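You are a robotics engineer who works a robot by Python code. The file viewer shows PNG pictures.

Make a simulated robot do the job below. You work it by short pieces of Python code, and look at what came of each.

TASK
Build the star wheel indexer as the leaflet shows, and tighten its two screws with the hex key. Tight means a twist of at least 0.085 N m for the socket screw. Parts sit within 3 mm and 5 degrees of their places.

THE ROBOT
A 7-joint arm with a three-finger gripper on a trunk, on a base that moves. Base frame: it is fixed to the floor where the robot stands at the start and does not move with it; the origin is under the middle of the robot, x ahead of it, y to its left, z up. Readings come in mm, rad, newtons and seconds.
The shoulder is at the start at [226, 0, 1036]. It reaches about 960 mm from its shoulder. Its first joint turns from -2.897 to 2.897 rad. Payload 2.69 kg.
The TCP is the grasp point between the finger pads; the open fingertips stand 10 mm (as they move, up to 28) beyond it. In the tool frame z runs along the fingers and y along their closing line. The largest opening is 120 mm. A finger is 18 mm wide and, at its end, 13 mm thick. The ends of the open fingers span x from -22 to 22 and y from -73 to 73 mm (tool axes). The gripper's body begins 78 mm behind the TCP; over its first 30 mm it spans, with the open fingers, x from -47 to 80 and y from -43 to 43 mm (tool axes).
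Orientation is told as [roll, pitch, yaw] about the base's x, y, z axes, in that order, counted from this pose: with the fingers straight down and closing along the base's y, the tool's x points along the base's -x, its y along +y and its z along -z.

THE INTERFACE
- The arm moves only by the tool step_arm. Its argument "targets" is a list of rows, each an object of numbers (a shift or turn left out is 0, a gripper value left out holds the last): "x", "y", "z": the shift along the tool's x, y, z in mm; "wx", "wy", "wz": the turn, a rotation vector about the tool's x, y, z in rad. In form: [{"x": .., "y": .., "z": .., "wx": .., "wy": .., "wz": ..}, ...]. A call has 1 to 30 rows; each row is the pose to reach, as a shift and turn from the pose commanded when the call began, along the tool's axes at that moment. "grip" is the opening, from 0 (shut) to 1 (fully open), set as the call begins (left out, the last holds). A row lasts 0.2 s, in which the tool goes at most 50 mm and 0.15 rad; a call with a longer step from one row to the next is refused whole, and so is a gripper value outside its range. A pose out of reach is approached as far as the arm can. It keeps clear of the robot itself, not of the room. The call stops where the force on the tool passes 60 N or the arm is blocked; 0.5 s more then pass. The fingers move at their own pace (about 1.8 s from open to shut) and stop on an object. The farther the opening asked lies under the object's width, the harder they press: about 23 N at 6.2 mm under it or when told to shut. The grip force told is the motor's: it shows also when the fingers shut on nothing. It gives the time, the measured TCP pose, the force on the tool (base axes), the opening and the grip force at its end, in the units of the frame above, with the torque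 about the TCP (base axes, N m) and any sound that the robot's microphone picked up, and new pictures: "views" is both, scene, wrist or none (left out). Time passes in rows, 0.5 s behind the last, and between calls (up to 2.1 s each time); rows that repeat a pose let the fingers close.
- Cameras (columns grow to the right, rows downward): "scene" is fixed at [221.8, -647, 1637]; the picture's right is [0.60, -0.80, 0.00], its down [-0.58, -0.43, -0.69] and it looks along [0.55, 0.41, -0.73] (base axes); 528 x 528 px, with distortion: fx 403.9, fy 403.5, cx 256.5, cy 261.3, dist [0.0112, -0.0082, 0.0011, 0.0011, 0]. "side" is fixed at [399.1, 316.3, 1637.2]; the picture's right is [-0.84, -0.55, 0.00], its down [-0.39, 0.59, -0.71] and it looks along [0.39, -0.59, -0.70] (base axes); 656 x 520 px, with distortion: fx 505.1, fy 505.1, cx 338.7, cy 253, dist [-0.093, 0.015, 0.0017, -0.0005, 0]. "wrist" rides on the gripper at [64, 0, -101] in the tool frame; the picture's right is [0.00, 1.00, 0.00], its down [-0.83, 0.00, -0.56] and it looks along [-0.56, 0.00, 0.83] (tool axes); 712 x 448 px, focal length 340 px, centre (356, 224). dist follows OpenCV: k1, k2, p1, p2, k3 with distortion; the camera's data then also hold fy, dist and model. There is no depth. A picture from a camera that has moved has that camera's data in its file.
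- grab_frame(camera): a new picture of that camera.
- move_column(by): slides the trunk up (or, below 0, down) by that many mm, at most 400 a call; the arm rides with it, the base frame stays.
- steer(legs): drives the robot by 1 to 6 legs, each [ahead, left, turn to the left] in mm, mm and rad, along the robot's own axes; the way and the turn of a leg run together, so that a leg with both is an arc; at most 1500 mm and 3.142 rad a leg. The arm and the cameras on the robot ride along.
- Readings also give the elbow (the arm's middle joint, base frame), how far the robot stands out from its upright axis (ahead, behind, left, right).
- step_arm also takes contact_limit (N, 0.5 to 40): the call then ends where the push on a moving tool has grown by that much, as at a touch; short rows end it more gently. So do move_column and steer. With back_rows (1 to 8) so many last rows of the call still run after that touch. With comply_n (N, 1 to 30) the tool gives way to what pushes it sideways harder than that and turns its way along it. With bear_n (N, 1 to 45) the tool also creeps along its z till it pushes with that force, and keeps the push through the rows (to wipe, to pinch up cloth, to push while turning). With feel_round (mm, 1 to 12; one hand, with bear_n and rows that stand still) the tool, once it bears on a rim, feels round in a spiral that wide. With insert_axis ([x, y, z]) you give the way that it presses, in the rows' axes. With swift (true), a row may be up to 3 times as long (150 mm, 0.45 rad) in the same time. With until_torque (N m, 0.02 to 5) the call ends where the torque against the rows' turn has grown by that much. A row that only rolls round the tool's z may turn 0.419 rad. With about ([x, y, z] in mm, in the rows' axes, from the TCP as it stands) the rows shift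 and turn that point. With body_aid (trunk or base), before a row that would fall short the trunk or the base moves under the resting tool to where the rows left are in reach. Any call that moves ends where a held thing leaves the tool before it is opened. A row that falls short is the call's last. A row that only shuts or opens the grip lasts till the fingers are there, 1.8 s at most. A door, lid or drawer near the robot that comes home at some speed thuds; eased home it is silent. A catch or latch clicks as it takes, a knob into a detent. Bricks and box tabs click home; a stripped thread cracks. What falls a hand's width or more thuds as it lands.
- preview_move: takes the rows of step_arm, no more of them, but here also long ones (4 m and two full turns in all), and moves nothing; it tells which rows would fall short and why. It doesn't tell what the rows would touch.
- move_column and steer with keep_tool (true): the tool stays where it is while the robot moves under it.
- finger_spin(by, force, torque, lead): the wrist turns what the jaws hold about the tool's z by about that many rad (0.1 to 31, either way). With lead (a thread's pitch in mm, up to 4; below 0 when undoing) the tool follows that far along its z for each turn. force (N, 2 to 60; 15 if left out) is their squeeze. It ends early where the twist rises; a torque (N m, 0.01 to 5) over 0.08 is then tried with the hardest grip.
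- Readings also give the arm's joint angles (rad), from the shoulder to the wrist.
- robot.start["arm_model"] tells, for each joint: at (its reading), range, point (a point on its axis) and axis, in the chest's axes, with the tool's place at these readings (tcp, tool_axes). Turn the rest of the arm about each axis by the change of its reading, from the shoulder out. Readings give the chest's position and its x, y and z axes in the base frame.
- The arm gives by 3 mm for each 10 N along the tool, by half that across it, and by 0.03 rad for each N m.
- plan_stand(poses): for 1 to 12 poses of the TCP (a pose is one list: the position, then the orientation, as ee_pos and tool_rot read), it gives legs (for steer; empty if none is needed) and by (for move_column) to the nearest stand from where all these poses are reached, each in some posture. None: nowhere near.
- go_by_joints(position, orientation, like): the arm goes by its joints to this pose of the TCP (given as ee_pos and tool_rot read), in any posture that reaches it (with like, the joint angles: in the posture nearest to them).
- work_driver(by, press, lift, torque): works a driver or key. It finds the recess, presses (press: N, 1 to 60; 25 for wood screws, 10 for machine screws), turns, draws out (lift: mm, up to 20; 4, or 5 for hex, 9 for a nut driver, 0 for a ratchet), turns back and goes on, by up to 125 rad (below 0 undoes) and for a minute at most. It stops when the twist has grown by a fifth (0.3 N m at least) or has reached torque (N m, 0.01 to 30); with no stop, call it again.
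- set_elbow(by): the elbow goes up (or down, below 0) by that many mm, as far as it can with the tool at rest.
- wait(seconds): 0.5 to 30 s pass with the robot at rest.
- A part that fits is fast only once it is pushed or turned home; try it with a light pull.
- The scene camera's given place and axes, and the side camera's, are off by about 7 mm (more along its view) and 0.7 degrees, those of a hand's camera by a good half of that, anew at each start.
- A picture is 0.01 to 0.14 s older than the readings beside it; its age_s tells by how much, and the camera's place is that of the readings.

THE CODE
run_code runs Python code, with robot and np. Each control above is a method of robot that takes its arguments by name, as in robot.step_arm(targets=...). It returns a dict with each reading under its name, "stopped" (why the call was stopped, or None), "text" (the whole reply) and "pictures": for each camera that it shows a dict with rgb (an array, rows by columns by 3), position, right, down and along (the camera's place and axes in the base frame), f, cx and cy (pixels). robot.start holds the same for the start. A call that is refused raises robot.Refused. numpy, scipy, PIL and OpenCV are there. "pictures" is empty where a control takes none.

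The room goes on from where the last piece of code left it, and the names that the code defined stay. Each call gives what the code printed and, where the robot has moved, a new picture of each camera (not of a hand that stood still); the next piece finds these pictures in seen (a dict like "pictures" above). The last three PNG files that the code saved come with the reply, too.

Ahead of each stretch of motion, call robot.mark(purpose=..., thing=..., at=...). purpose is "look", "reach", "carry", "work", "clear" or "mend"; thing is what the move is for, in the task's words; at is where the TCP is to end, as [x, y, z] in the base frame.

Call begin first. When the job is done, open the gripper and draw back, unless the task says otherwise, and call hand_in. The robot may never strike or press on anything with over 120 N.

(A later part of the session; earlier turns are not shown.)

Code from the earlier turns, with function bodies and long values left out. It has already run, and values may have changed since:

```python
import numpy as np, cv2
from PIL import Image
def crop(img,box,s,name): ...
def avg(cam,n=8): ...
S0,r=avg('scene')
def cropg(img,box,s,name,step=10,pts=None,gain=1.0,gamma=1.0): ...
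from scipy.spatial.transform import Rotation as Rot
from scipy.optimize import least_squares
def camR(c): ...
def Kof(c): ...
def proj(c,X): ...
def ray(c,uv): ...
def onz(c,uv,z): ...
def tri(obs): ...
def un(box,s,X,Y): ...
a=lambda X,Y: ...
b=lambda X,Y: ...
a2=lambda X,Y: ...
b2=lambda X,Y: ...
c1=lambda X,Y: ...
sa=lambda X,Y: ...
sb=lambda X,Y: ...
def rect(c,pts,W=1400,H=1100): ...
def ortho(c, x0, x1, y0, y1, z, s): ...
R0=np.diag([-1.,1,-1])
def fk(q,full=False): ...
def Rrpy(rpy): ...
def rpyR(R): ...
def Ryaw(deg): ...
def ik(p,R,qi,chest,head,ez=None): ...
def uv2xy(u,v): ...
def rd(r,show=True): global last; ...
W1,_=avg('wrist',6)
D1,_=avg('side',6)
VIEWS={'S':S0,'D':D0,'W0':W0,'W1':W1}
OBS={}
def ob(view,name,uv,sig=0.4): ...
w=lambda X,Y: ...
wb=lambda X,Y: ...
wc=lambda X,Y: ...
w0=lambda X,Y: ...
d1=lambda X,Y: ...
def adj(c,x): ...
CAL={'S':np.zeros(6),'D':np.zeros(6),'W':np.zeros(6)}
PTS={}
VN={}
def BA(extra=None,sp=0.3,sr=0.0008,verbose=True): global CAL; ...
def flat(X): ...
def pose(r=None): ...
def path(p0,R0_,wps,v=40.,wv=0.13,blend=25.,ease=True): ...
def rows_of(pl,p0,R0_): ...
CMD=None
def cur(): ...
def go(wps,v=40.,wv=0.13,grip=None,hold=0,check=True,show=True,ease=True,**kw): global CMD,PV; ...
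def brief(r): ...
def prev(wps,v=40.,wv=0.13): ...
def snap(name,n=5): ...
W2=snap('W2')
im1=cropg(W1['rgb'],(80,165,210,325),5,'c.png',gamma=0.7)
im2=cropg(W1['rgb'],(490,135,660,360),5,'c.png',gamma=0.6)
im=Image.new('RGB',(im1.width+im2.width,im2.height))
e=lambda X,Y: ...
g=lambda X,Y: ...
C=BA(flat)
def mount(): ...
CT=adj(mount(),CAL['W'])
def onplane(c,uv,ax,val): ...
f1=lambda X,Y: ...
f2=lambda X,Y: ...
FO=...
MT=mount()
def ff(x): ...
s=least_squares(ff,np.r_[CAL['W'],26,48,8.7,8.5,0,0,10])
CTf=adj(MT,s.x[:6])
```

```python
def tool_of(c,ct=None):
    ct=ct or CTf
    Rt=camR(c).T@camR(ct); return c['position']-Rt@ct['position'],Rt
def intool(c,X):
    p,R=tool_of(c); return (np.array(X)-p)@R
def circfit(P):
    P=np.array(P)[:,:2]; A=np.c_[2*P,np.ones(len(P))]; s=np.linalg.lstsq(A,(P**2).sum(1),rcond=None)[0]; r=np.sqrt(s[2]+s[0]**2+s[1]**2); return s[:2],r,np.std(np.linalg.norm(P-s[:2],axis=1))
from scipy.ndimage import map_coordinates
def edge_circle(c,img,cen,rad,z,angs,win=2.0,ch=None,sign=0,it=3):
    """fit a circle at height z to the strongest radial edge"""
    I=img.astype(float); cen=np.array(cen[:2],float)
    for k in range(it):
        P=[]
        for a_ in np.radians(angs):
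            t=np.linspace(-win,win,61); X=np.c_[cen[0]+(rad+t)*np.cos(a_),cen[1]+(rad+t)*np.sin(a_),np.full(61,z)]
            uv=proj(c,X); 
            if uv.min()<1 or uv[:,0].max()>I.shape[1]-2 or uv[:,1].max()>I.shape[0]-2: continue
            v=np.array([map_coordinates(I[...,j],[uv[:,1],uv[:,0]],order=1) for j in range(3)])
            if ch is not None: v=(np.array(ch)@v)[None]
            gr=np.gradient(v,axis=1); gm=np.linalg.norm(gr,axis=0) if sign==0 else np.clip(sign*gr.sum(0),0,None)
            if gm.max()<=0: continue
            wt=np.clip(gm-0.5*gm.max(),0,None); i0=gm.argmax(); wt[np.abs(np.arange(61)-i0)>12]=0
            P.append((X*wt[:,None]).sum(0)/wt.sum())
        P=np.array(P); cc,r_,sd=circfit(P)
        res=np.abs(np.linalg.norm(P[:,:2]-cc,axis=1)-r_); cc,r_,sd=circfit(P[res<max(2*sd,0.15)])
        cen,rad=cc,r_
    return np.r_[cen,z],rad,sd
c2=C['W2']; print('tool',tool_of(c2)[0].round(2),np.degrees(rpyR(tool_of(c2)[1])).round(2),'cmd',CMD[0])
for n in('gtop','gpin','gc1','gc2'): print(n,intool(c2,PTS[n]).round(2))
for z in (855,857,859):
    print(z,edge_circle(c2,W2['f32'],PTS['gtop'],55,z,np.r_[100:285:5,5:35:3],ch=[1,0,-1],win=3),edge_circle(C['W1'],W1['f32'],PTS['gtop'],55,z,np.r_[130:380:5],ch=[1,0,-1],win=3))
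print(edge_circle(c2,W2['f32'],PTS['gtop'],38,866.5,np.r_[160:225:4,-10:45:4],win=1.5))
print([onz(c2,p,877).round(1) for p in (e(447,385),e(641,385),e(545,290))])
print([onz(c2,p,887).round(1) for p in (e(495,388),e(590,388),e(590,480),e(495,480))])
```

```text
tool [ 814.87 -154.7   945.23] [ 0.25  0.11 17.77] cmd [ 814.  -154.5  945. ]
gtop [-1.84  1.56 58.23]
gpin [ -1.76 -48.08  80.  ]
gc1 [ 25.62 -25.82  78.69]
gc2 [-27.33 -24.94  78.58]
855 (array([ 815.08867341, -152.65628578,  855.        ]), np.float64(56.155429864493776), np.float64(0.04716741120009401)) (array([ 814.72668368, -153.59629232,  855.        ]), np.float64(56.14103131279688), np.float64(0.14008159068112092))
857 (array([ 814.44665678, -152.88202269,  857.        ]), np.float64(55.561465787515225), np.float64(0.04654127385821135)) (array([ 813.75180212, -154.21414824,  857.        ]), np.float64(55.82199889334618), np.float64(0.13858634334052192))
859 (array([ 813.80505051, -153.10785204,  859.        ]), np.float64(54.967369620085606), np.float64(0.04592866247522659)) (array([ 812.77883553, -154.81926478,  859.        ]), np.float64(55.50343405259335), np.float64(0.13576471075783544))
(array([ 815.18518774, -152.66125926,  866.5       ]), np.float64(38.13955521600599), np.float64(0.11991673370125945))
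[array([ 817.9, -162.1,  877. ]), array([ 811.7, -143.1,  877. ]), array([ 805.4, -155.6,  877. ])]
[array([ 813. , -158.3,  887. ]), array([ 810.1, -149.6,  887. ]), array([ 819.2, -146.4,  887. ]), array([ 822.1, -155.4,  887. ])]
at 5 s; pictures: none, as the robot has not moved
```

```python
def camc(W): return adj(W,CAL['W'])
def nowpose():
    p=robot.grab_frame(camera='wrist')['pictures']['wrist']; return tool_of(camc(p))
def corr(p,R):
    """commanded pose that should bring the measured tool to (p,R)"""
    pm,Rm=nowpose(); pc,Rc=cur(); return np.array(p)-pm+pc, R@Rm.T@Rc
go([corr((815.2,-152.65,896.3),Ryaw(18))],v=25)
print(nowpose()[0].round(2),np.degrees(rpyR(nowpose()[1])).round(2))
go([CMD],grip=0.0,hold=1,ease=False)
W3=snap('W3'); print(tool_of(camc(W3))[0].round(2),np.degrees(rpyR(tool_of(camc(W3))[1])).round(2))
cropg(W3['rgb'],(180,0,540,320),3.5,'a.png',step=20)
```

```text
t 6.3 pos [815.3, -154.1, 894.5] rpy [-0.17  0.   18.22] F [0.1, 0.0, -0.1] T [0.04, 0.0, -0.01] w 39.8 gf 0.0 stop None
   q [-1.606, 1.702, 1.419, 1.93, -1.751, -1.663, -0.874] elbow [492.0, 5.5, 1086.5] chest [297.8, -316.9, 1038.6]
   | joints allow a turn about the tool's z of: [3.84, -2.094]
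[ 816.44 -154.6   896.46] [-0.22 -0.16 18.2 ]
t 7.4 pos [814.3, -153.8, 895.7] rpy [-0.06  0.17 18.22] F [-2.5, 0.3, 0.0] T [0.03, 0.05, -0.03] w 19.5 gf 22.9 stop None
   q [-1.606, 1.703, 1.419, 1.929, -1.752, -1.665, -0.874] elbow [491.5, 7.0, 1089.4] chest [297.7, -316.9, 1038.6]
   | mean force: [-1.39, 0.61, 0.38]
   | joints allow a turn about the tool's z of: [3.84, -2.094]
W3 cam in tool [  63.7    -0.5  -100.11] [3.8e-03 1.0e+00 3.0e-04]
[ 815.04 -153.75  895.53] [-0.02 -0.04 18.17]
at 7 s; pictures: scene, wrist, side, a.png
```

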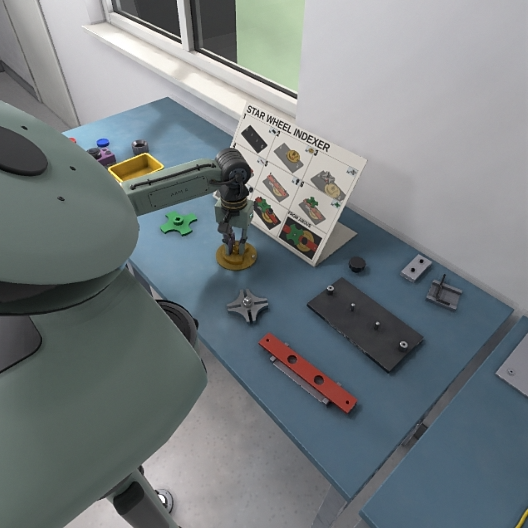

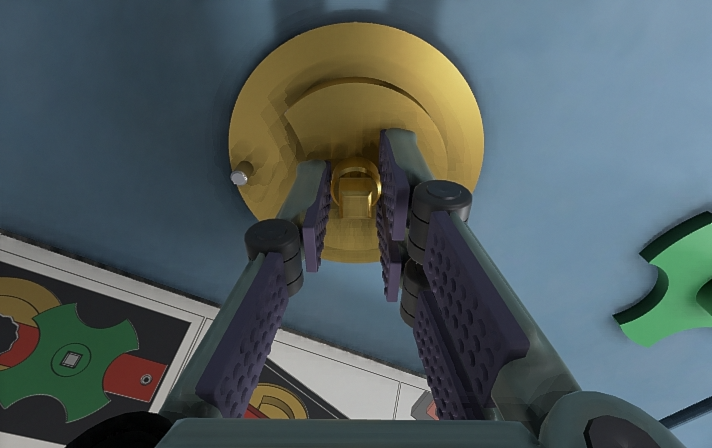

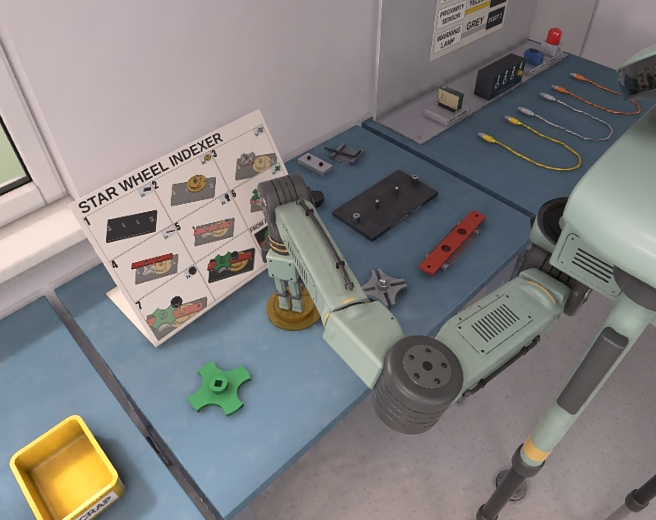

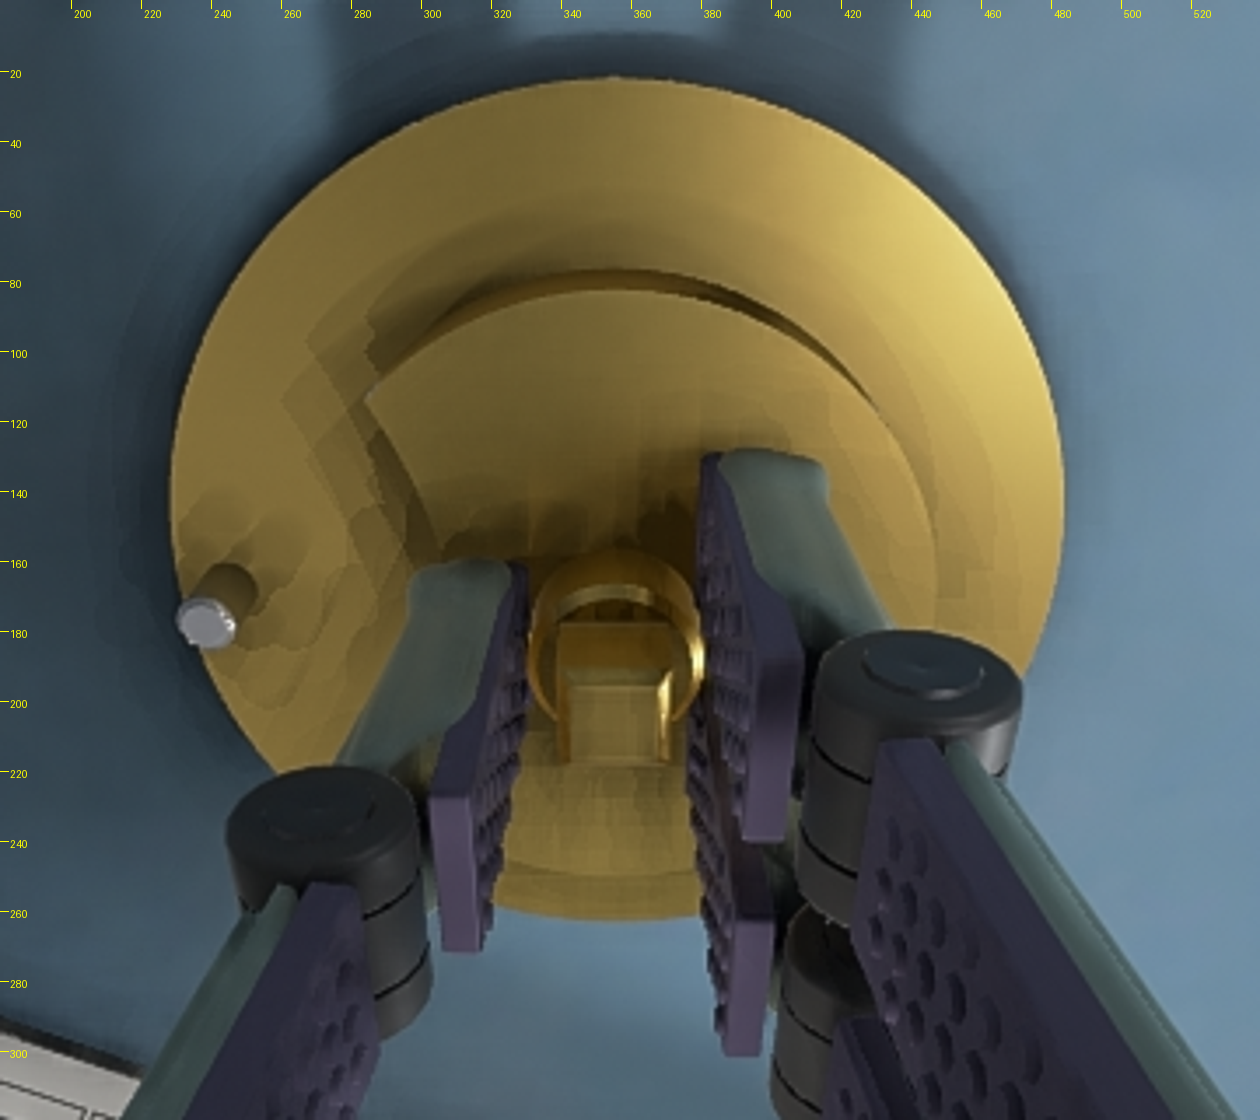

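```python
def camtool(ct=None):
    # camera in a frame like the tool's but with z up (x=-tool x, y=tool y, z=-tool z), for circle fits in the hand
    ct=ct or CTf; d=dict(ct)
    for k in('position','right','down','along'): d[k]=R0@ct[k]
    return d
CU=camtool()
print(edge_circle(CU,W3['f32'],(0,0),56,-(895.53-854.8),np.r_[85:290:5],ch=[1,0,-1],win=3))
print(edge_circle(CU,W3['f32'],(0,0),38.1,-(895.53-866.5),np.r_[160:225:4],win=1.5))
h=lambda X,Y: un((180,0),3.5,X,Y)
print('pin',onz(CU,h(207,622),-30.5),'top',onz(CU,h(614,724),-8.5))
robot.mark(purpose='carry',thing='gold driver wheel',at=[814,-565,908])
p0=CMD[0]
go([(p0+[0,0,55],Ryaw(18)),((814,-565,950),Ryaw(-12))],v=42)
W4=snap('W4'); cropg(W4['rgb'],(0,0,712,448),2,'a.png',step=50,gamma=0.8)
```

```text
(array([ -0.27851386,   0.46664966, -40.73      ]), np.float64(55.70123554059483), np.float64(0.03094761844481934))
(array([-1.32409146e-02,  4.58243861e-01, -2.90300000e+01]), np.float64(38.12387635795129), np.float64(0.04385016126369461))
pin [  0.17848029 -48.68623756 -30.5       ] top [ 0.71954999  0.34639349 -8.5       ]
t 9.3 pos [812.1, -312.2, 950.3] rpy [ 0.23 -0.23  6.88] F [-0.3, 0.2, 0.7] T [-0.04, -0.03, 0.02] w 0.1 gf 19.0 stop stopped in row 8: the held thing left the tool; the commanded pose is now the measured one
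   q [-1.323, 1.813, 1.312, 2.016, -1.899, -1.695, -1.079] elbow [580.8, -41.6, 1129.2] chest [297.7, -316.7, 1036.0]
   | joints allow a turn about the tool's z of: [4.014, -1.396]
   | stopped in row 8: the held thing left the tool; the commanded pose is now the measured one
W4 cam in tool [  63.37   -1.37 -101.36] [4.1e-03 1.0e+00 1.0e-04]
at 9 s; pictures: scene, wrist, side, a.png
```

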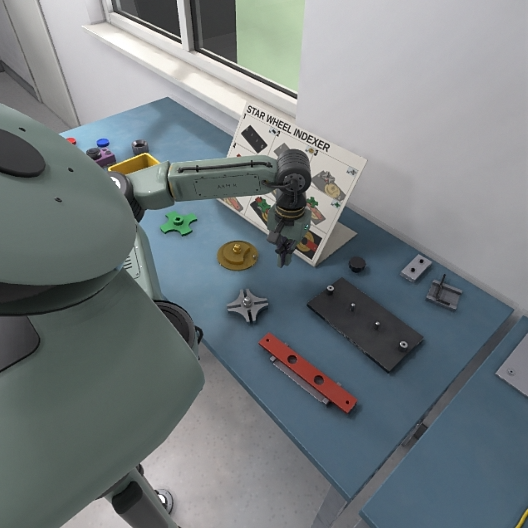

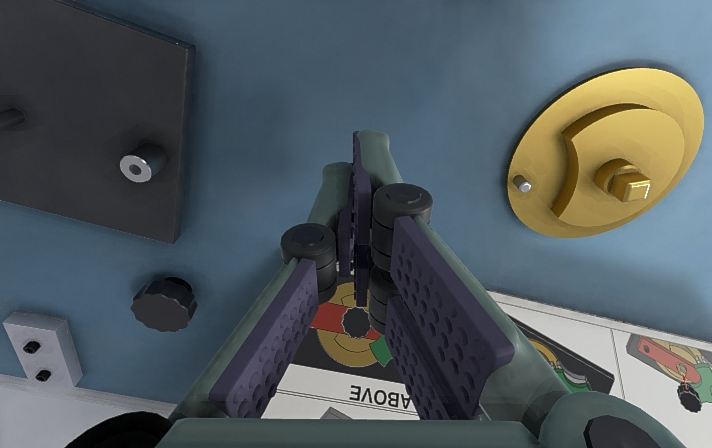

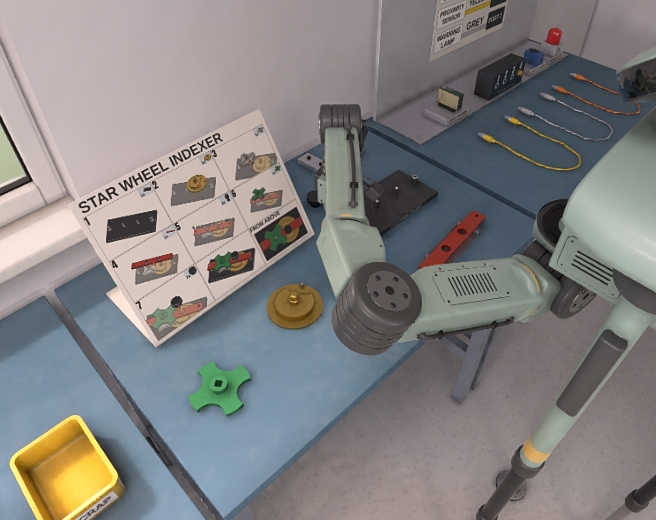

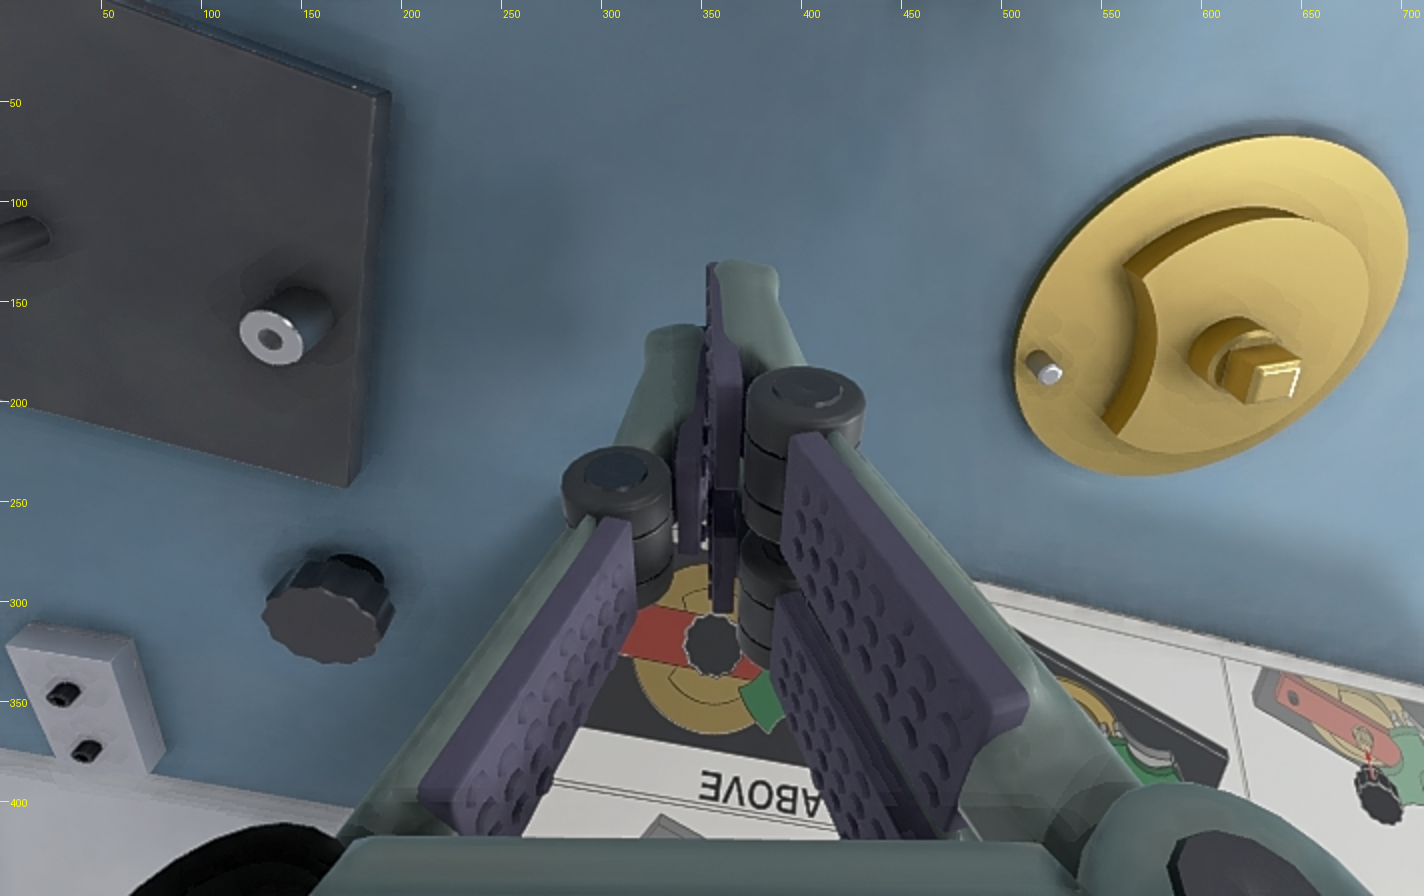

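```python
print(last['text'])
cropg(W4['rgb'],(495,55,712,250),6,'a.png')
cropg(W4['rgb'],(0,30,215,400),3.5,'b.png',gamma=0.7,step=20)
c4=camc(W4)
print(edge_circle(c4,W4['f32'],(816,-156),55.9,854.8,np.r_[0:360:5],ch=[1,0,-1],win=5))
S2,_=avg('scene',4); D2,_=avg('side',4)
for c,I0,I1 in ((C['S'],S0,S2),(C['D'],D1,D2)):
    print(edge_circle(c,I0['f32'],(815,-153),56,854.8,np.r_[0:360:5],ch=[1,0,-1],win=6),edge_circle(c,I1['f32'],(815,-155),56,854.8,np.r_[0:360:5],ch=[1,0,-1],win=6))
```

```text
time_s: 9.3
ee_pos: [812.1, -312.2, 950.3]
tool_rot: [0.004, -0.004, 0.12]
force: [-0.3, 0.2, 0.7]
ft_torque: [-0.04, -0.03, 0.02]
width: 0.1
gripper_force: 19.0
joint angles: [-1.323, 1.813, 1.312, 2.016, -1.899, -1.695, -1.079]
elbow: [580.8, -41.6, 1129.2]
joints allow a turn about the tool's z of: [4.014, -1.396]
trunk travel left (down, up): [-612.0, 1.0]
robot x, y, heading: [174.4, -287.6, -0.217]
stands out: [679.0, 306.0, 402.0, 306.0]
chest position: [297.7, -316.7, 1036.0]
chest axes: [[0.9772, -0.2124, 0.0007], [0.2124, 0.9772, -0.0011], [-0.0005, 0.0012, 1.0]]
stopped in row 8: the held thing left the tool; the commanded pose is now the measured one
(array([ 817.4864762 , -159.00876854,  854.8       ]), np.float64(56.07537503213912), np.float64(0.1127117655169572))
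(array([ 814.20102864, -154.01177119,  854.8       ]), np.float64(56.33420628774309), np.float64(0.6359288710815763)) (array([ 817.44899461, -158.67649123,  854.8       ]), np.float64(56.327991587964476), np.float64(0.607301564294856))
(array([ 814.61912842, -152.06452968,  854.8       ]), np.float64(56.60647827489339), np.float64(0.4123130223953996)) (array([ 817.67121461, -156.68439361,  854.8       ]), np.float64(56.611355973622324), np.float64(0.43231640472670385))
at 9 s; pictures: a.png, b.png
```

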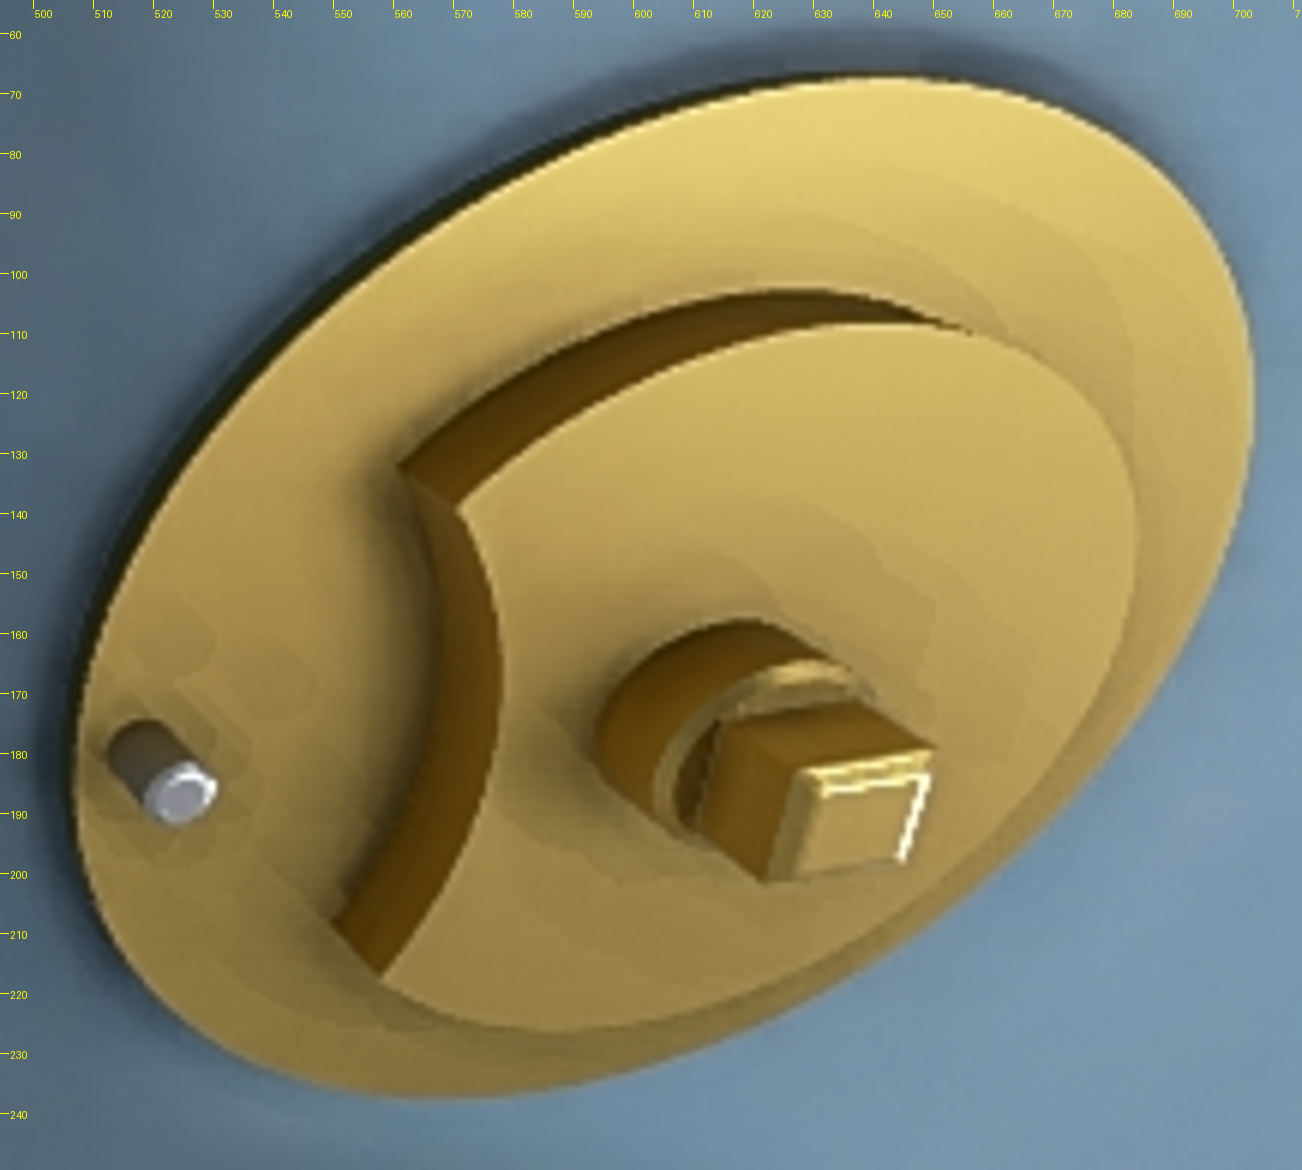

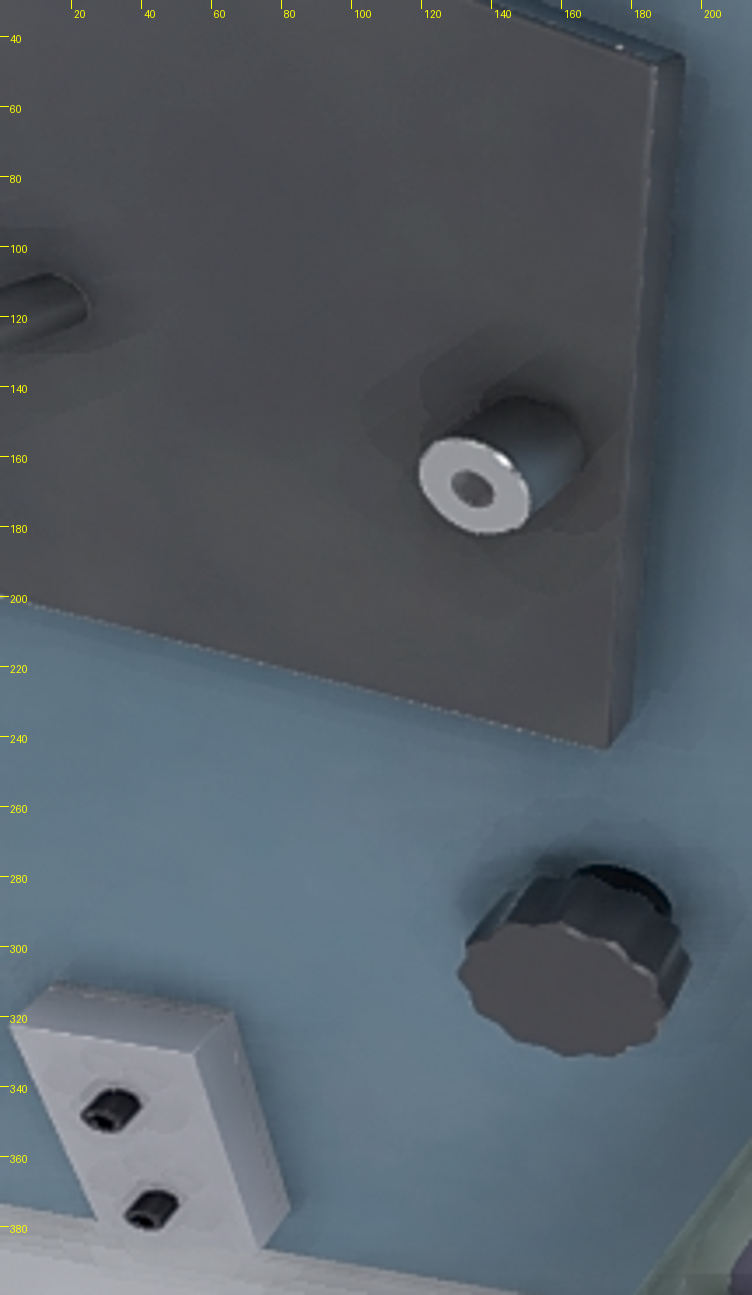

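```python
k4=lambda X,Y: un((0,30),3.5,X,Y); g4=lambda X,Y: un((495,55),6,X,Y)
for k,p in {'postL':k4(472,488),'plNL':k4(657,66),'plFL':k4(609,748),'blk4':k4(194,1054),'blk3':k4(9,1025),'blk1':k4(259,1250)}.items(): ob('W4',k,p)
ob('W4','knob',k4(563,989),0.7); ob('W4','scrN',k4(100,1117),1.5); ob('W4','scrF',k4(142,1217),1.5)
k3=lambda X,Y:(X,Y)
C=BA(flat,sp=0.5,sr=0.0015,verbose=False); print(CAL['W'][:3].round(2),np.degrees(CAL['W'][3:]).round(2),{v:VN[v][:3].round(2) for v in VN})
for n in ('postL','pinL','pinR','postR','plNL','gtop','gc1'): print(n,PTS[n].round(2))
c4=C['W4']
print(onz(c4,g4(861,832),PTS['gtop'][2]),onz(c4,g4(181,793),PTS['gpin'][2]),onz(c4,g4(457,510),PTS['gc1'][2]),onz(c4,g4(382,978),PTS['gc1'][2]))
print('collar top',[ (z,edge_circle(c4,W4['f32'],(817.6,-158.5),10,z,np.r_[200:270:6],win=1.0)) for z in ()])
cropg(W3['rgb'],(290,120,430,310),6,'a.png',gamma=0.7)
```

```text
[ 1.05 -0.59  2.26] [0.28 0.02 0.18] {'W0': array([ 0.15,  0.1 , -0.01]), 'W1': array([-0.29, -0.27,  0.21]), 'W2': array([-0.2 , -0.31, -0.19]), 'W3': array([ 0., -0.,  0.]), 'W4': array([0.38, 0.49, 0.02])}
postL [ 843.19 -428.72  880.52]
pinL [ 828.2  -497.12  883.3 ]
pinR [ 813.37 -566.04  883.3 ]
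postR [ 798.23 -635.11  880.51]
plNL [ 783.12 -399.99  860.4 ]
gtop [ 816.05 -152.54  885.73]
gc1 [ 798.06 -187.    865.01]
[ 820.64638447 -154.25963167  885.72871347] [ 834.74482689 -203.95838063  863.51648865] [ 802.24938874 -191.24234641  865.00623054] [ 852.89428491 -174.18291324  865.00623054]
collar top []
at 9 s; pictures: a.png
```

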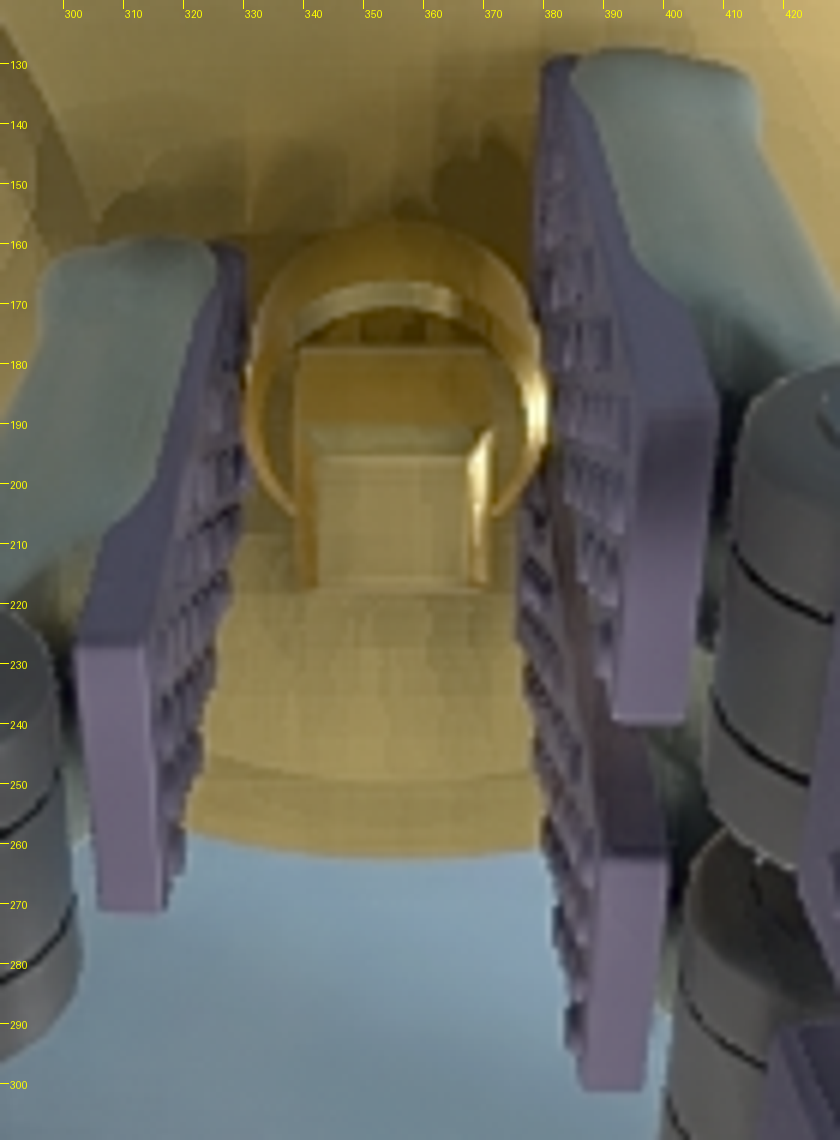

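```python
zg=PTS['gc1'][2]
cg,rg,_=edge_circle(C['W2'],W2['f32'],(815,-153),38.1,zg,np.r_[160:225:4,-10:45:4],win=1.5); print(cg,rg)
print('cutout',[ (onz(C['W2'],e(*p),zg)-cg).round(1) for p in ((363,380),(357,300),(350,480))], np.linalg.norm(onz(C['W2'],e(363,380),zg)-cg))
print(onz(C['W4'],g4(457,510),zg)-onz(C['W4'],g4(398,466),zg-10), onz(C['W4'],g4(457,510),zg)-onz(C['W4'],g4(398,466),zg-11), onz(C['W4'],g4(457,510),zg)-onz(C['W4'],g4(398,466),zg-12))
cg2=cg+[3.2,-4.7,0]; ang=np.radians(-72.5); dirp=np.array([np.cos(ang),np.sin(ang),0])
tgt=cg2-9.0*dirp; print(tgt)
robot.mark(purpose='mend',thing='gold driver wheel',at=[float(tgt[0]),float(tgt[1]),882])
go([((tgt[0],tgt[1],930),Ryaw(17.5))],grip=69/120,v=32)
W5=snap('W5'); cropg(W5['rgb'],(180,0,540,320),3.5,'a.png',step=20)
c5=camc(W5); print(tool_of(c5)[0].round(2),np.degrees(rpyR(tool_of(c5)[1])).round(2),CMD[0])
print(edge_circle(c5,W5['f32'],cg2,38.1,zg,np.r_[170:225:4,-10:45:4],win=2))
```

```text
[ 815.12376007 -152.52309903  865.00623054] 38.387216273672415
cutout [array([  9.2, -17.8,   0. ]), array([  0.8, -20.7,   0. ]), array([ 21.1, -16.1,   0. ])] 20.053326215596403
[ 0.64986529  0.86898265 10.        ] [ 0.38446921  0.21113683 11.        ] [ 0.11907314 -0.44670899 12.        ]
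[ 815.61740787 -148.63964648  865.00623054]
t 11.2 pos [816.5, -148.1, 929.7] rpy [ 0.   -0.06 17.53] F [0.4, -0.6, -0.1] T [0.02, -0.02, -0.01] w 69.4 gf 0.1 stop None
   q [-1.604, 1.74, 1.356, 1.89, -1.799, -1.716, -0.841] elbow [491.8, 2.4, 1105.6] chest [298.3, -316.6, 1036.2]
   | joints allow a turn about the tool's z of: [3.84, -2.094]
W5 cam in tool [  65.15   -1.41 -100.67] [ 0.0023  1.     -0.001 ]
[ 816.25 -149.13  929.5 ] [ 0.14 -0.17 17.3 ] [ 815.61740787 -148.63964648  930.        ]
(array([ 816.45608581, -157.37457773,  865.00623054]), np.float64(37.897202714441136), np.float64(0.07988924238493385))
at 11 s; pictures: scene, wrist, side, a.png
```

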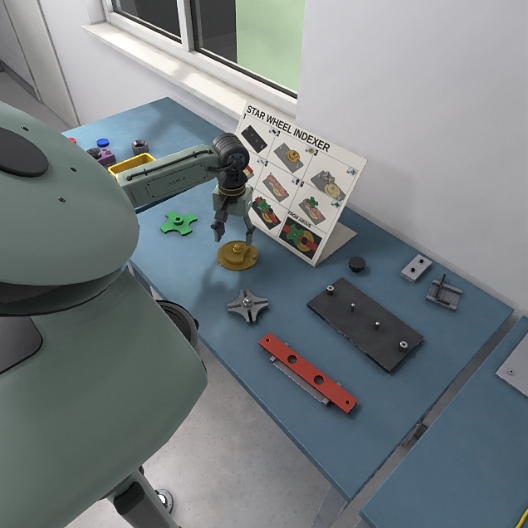

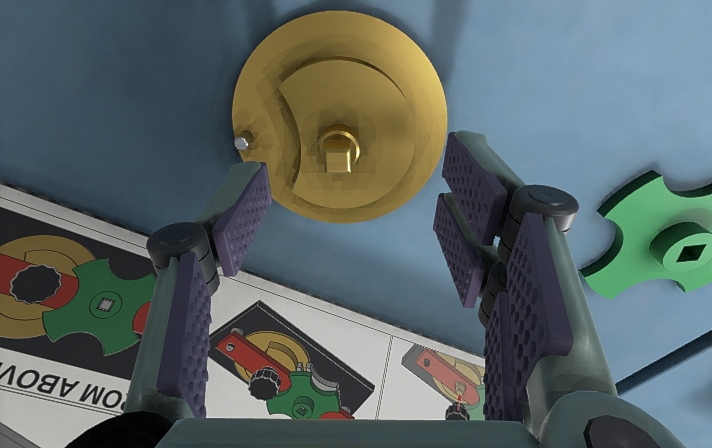

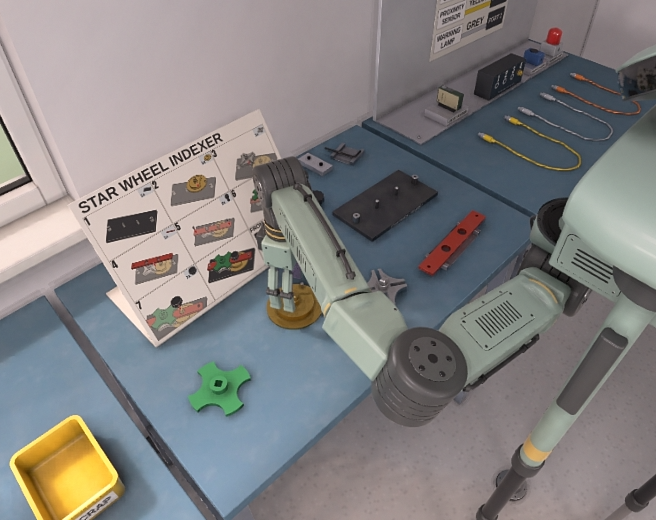

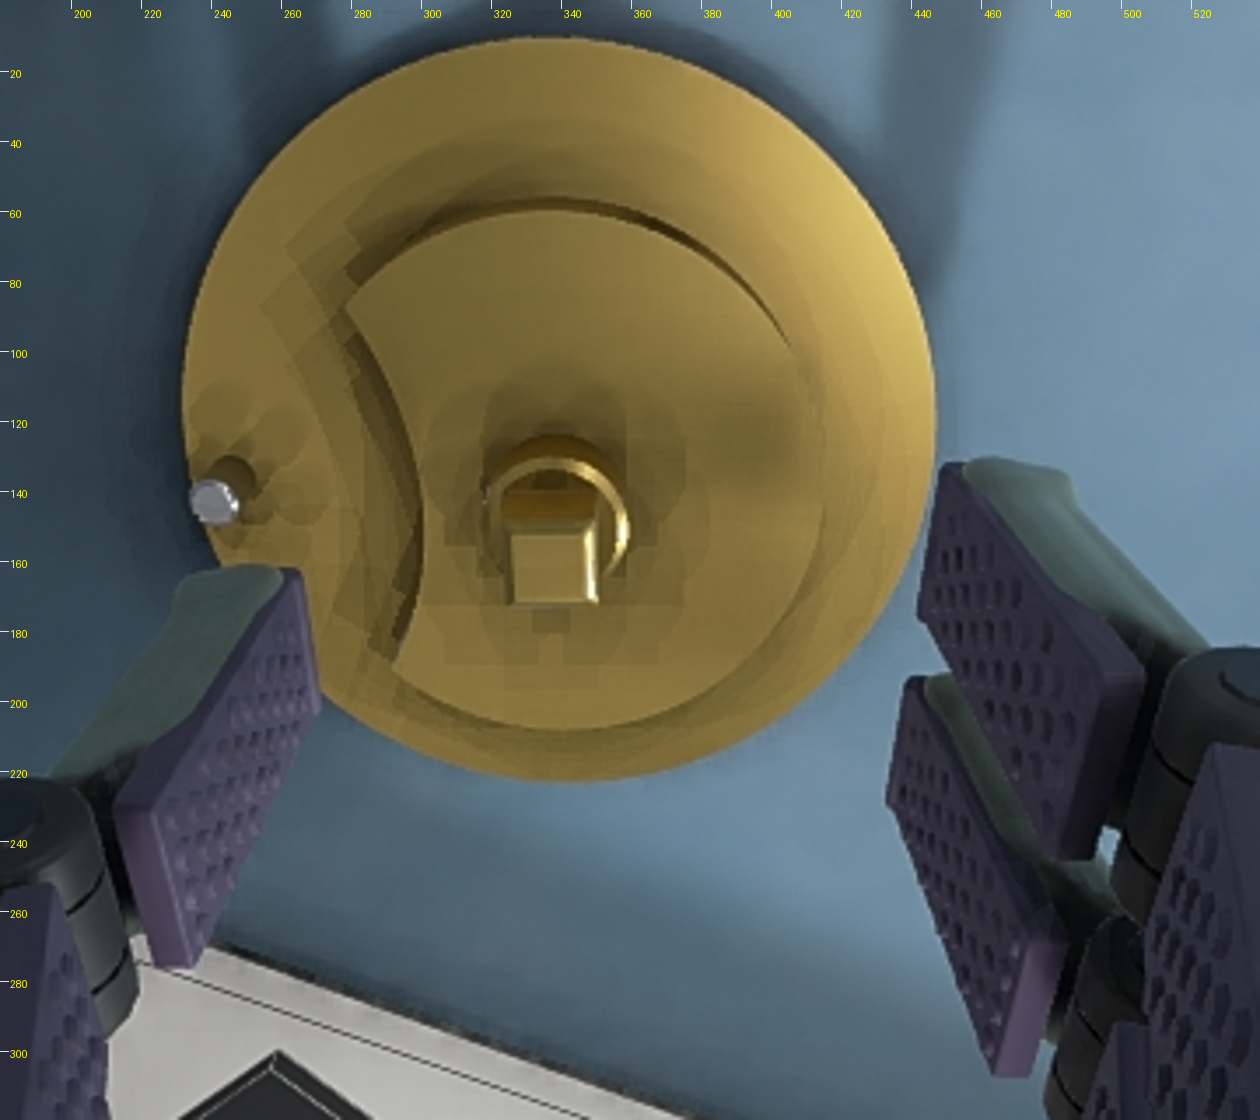

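```python
for W,pp,z0 in ((W5,h(214,502),-65),(W3,h(207,622),-30),(W2,e(86,350),-80)):
  for z in (z0,z0-2):
    cc,rr,sd=edge_circle(CU,W['f32'],(0,-9) if W is W5 else (0,1),38.1,z,np.r_[160:222:4] if W is W3 else np.r_[160:222:4,-10:45:4],win=2)
    cf,rf,sd2=edge_circle(CU,W['f32'],cc,56,z-11.3,np.r_[95:255:5,-12:12:2],ch=[1,0,-1],win=3)
    pin=onz(CU,pp,z-1.5); print(z,cc.round(2),round(rr,2),cf.round(2),round(rf,2),(pin-cc).round(2))
cropg(W5['rgb'],(215,120,520,320),4,'a.png',gamma=0.7)
print(onplane(CTf,h(941,466),0,21.8),onplane(CTf,h(301,571),0,8.8))
```

```text
-65 [ -2.28  -7.96 -65.  ] 38.0 [ -2.43  -8.07 -76.3 ] 55.96 [  1.05 -49.89  -1.5 ]
-67 [ -1.51  -8.11 -67.  ] 38.49 [ -1.73  -8.17 -78.3 ] 56.59 [  1.03 -50.44  -1.5 ]
-30 [  0.54   0.47 -30.  ] 38.48 [ -0.07   0.48 -41.3 ] 55.89 [  0.13 -49.54  -1.5 ]
-32 [  1.52   0.47 -32.  ] 39.06 [  0.84   0.48 -43.3 ] 56.69 [  0.14 -50.3   -1.5 ]
-80 [  1.34   1.81 -80.  ] 38.52 [  1.39   1.46 -91.3 ] 56.48 [  1.   -50.29  -1.5 ]
-82 [  1.9    2.28 -82.  ] 39.0 [  2.07   1.47 -93.3 ] 57.08 [  1.16 -51.31  -1.5 ]
[21.8        34.70060626 24.58864806] [  8.8        -34.99136673  25.36660059]
at 11 s; pictures: a.png
```

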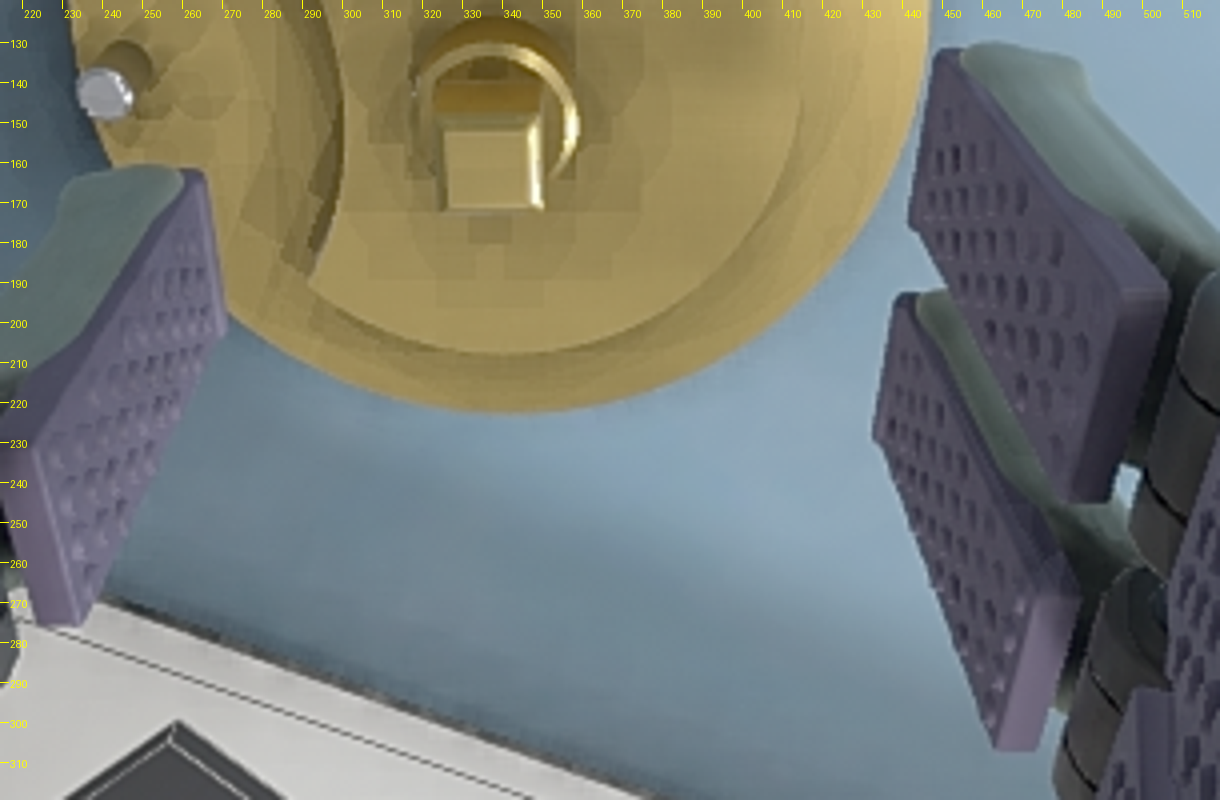

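```python
def rel(dx,dy,dz,dyaw=0):
    p,R=cur(); return p+R@R0@np.array([dx,dy,dz],float), Rot.from_euler('z',np.radians(dyaw)).as_matrix()@R
t=rel(-2.3,1.0,-49,1.2)
go([rel(-2.3,1.0,-25,1.2),t],v=22,contact_limit=None) if False else go([rel(-2.3,1.0,-25,1.2),t],v=22)
go([CMD],grip=0.0,hold=2,ease=False)
Wa,_=avg('wrist',3)
go([rel(0,0,10)],v=5,hold=3)
W6=snap('W6')
for W in (Wa,W6):
    cf,rf,sd2=edge_circle(CU,W['f32'],(0,-9),56,-27.5,np.r_[115:245:5],ch=[1,0,-1],win=4); print(cf,rf,sd2)
cropg(W6['rgb'],(160,0,540,320),3.3,'a.png',step=20)
```

```text
t 12.3 pos [813.6, -148.9, 880.9] rpy [ 0.11 -0.11 18.45] F [-1.5, 0.0, 3.1] T [-0.14, 0.04, -0.03] w 69.5 gf 0.1 stop None
   q [-1.618, 1.686, 1.436, 1.937, -1.726, -1.655, -0.871] elbow [487.8, 8.4, 1080.3] chest [296.8, -317.3, 1033.9]
   | joints allow a turn about the tool's z of: [3.84, -2.094]
t 13.7 pos [814.5, -148.4, 882.7] rpy [-0.11 -0.11 18.33] F [0.1, 0.9, 7.7] T [0.0, 0.08, -0.03] w 58.0 gf 22.6 stop None
   q [-1.616, 1.686, 1.433, 1.932, -1.728, -1.656, -0.867] elbow [488.9, 8.4, 1078.2] chest [296.6, -317.3, 1033.9]
   | mean force: [-0.37, -0.1, 6.5]
   | joints allow a turn about the tool's z of: [3.84, -2.094]
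t 15.2 pos [814.8, -149.0, 888.9] rpy [ 0.    0.   18.33] F [-0.4, -0.1, -8.0] T [0.03, -0.02, 0.04] w 58.0 gf 22.4 stop None
   q [-1.613, 1.695, 1.417, 1.927, -1.74, -1.67, -0.867] elbow [491.8, 5.9, 1085.5] chest [297.3, -317.2, 1033.7]
   | mean force: [-0.07, 0.19, -7.44]
   | joints allow a turn about the tool's z of: [3.84, -2.094]
W6 cam in tool [  63.31   -1.88 -102.3 ] [ 5.2e-03  1.0e+00 -5.0e-04]
[ -0.58156729  -8.40134601 -27.5       ] 55.59463861255507 0.02113743029975361
[ -0.5190449   -8.43145403 -27.5       ] 55.64186927217913 0.03121965117008486
at 15 s; pictures: scene, wrist, side, a.png
```

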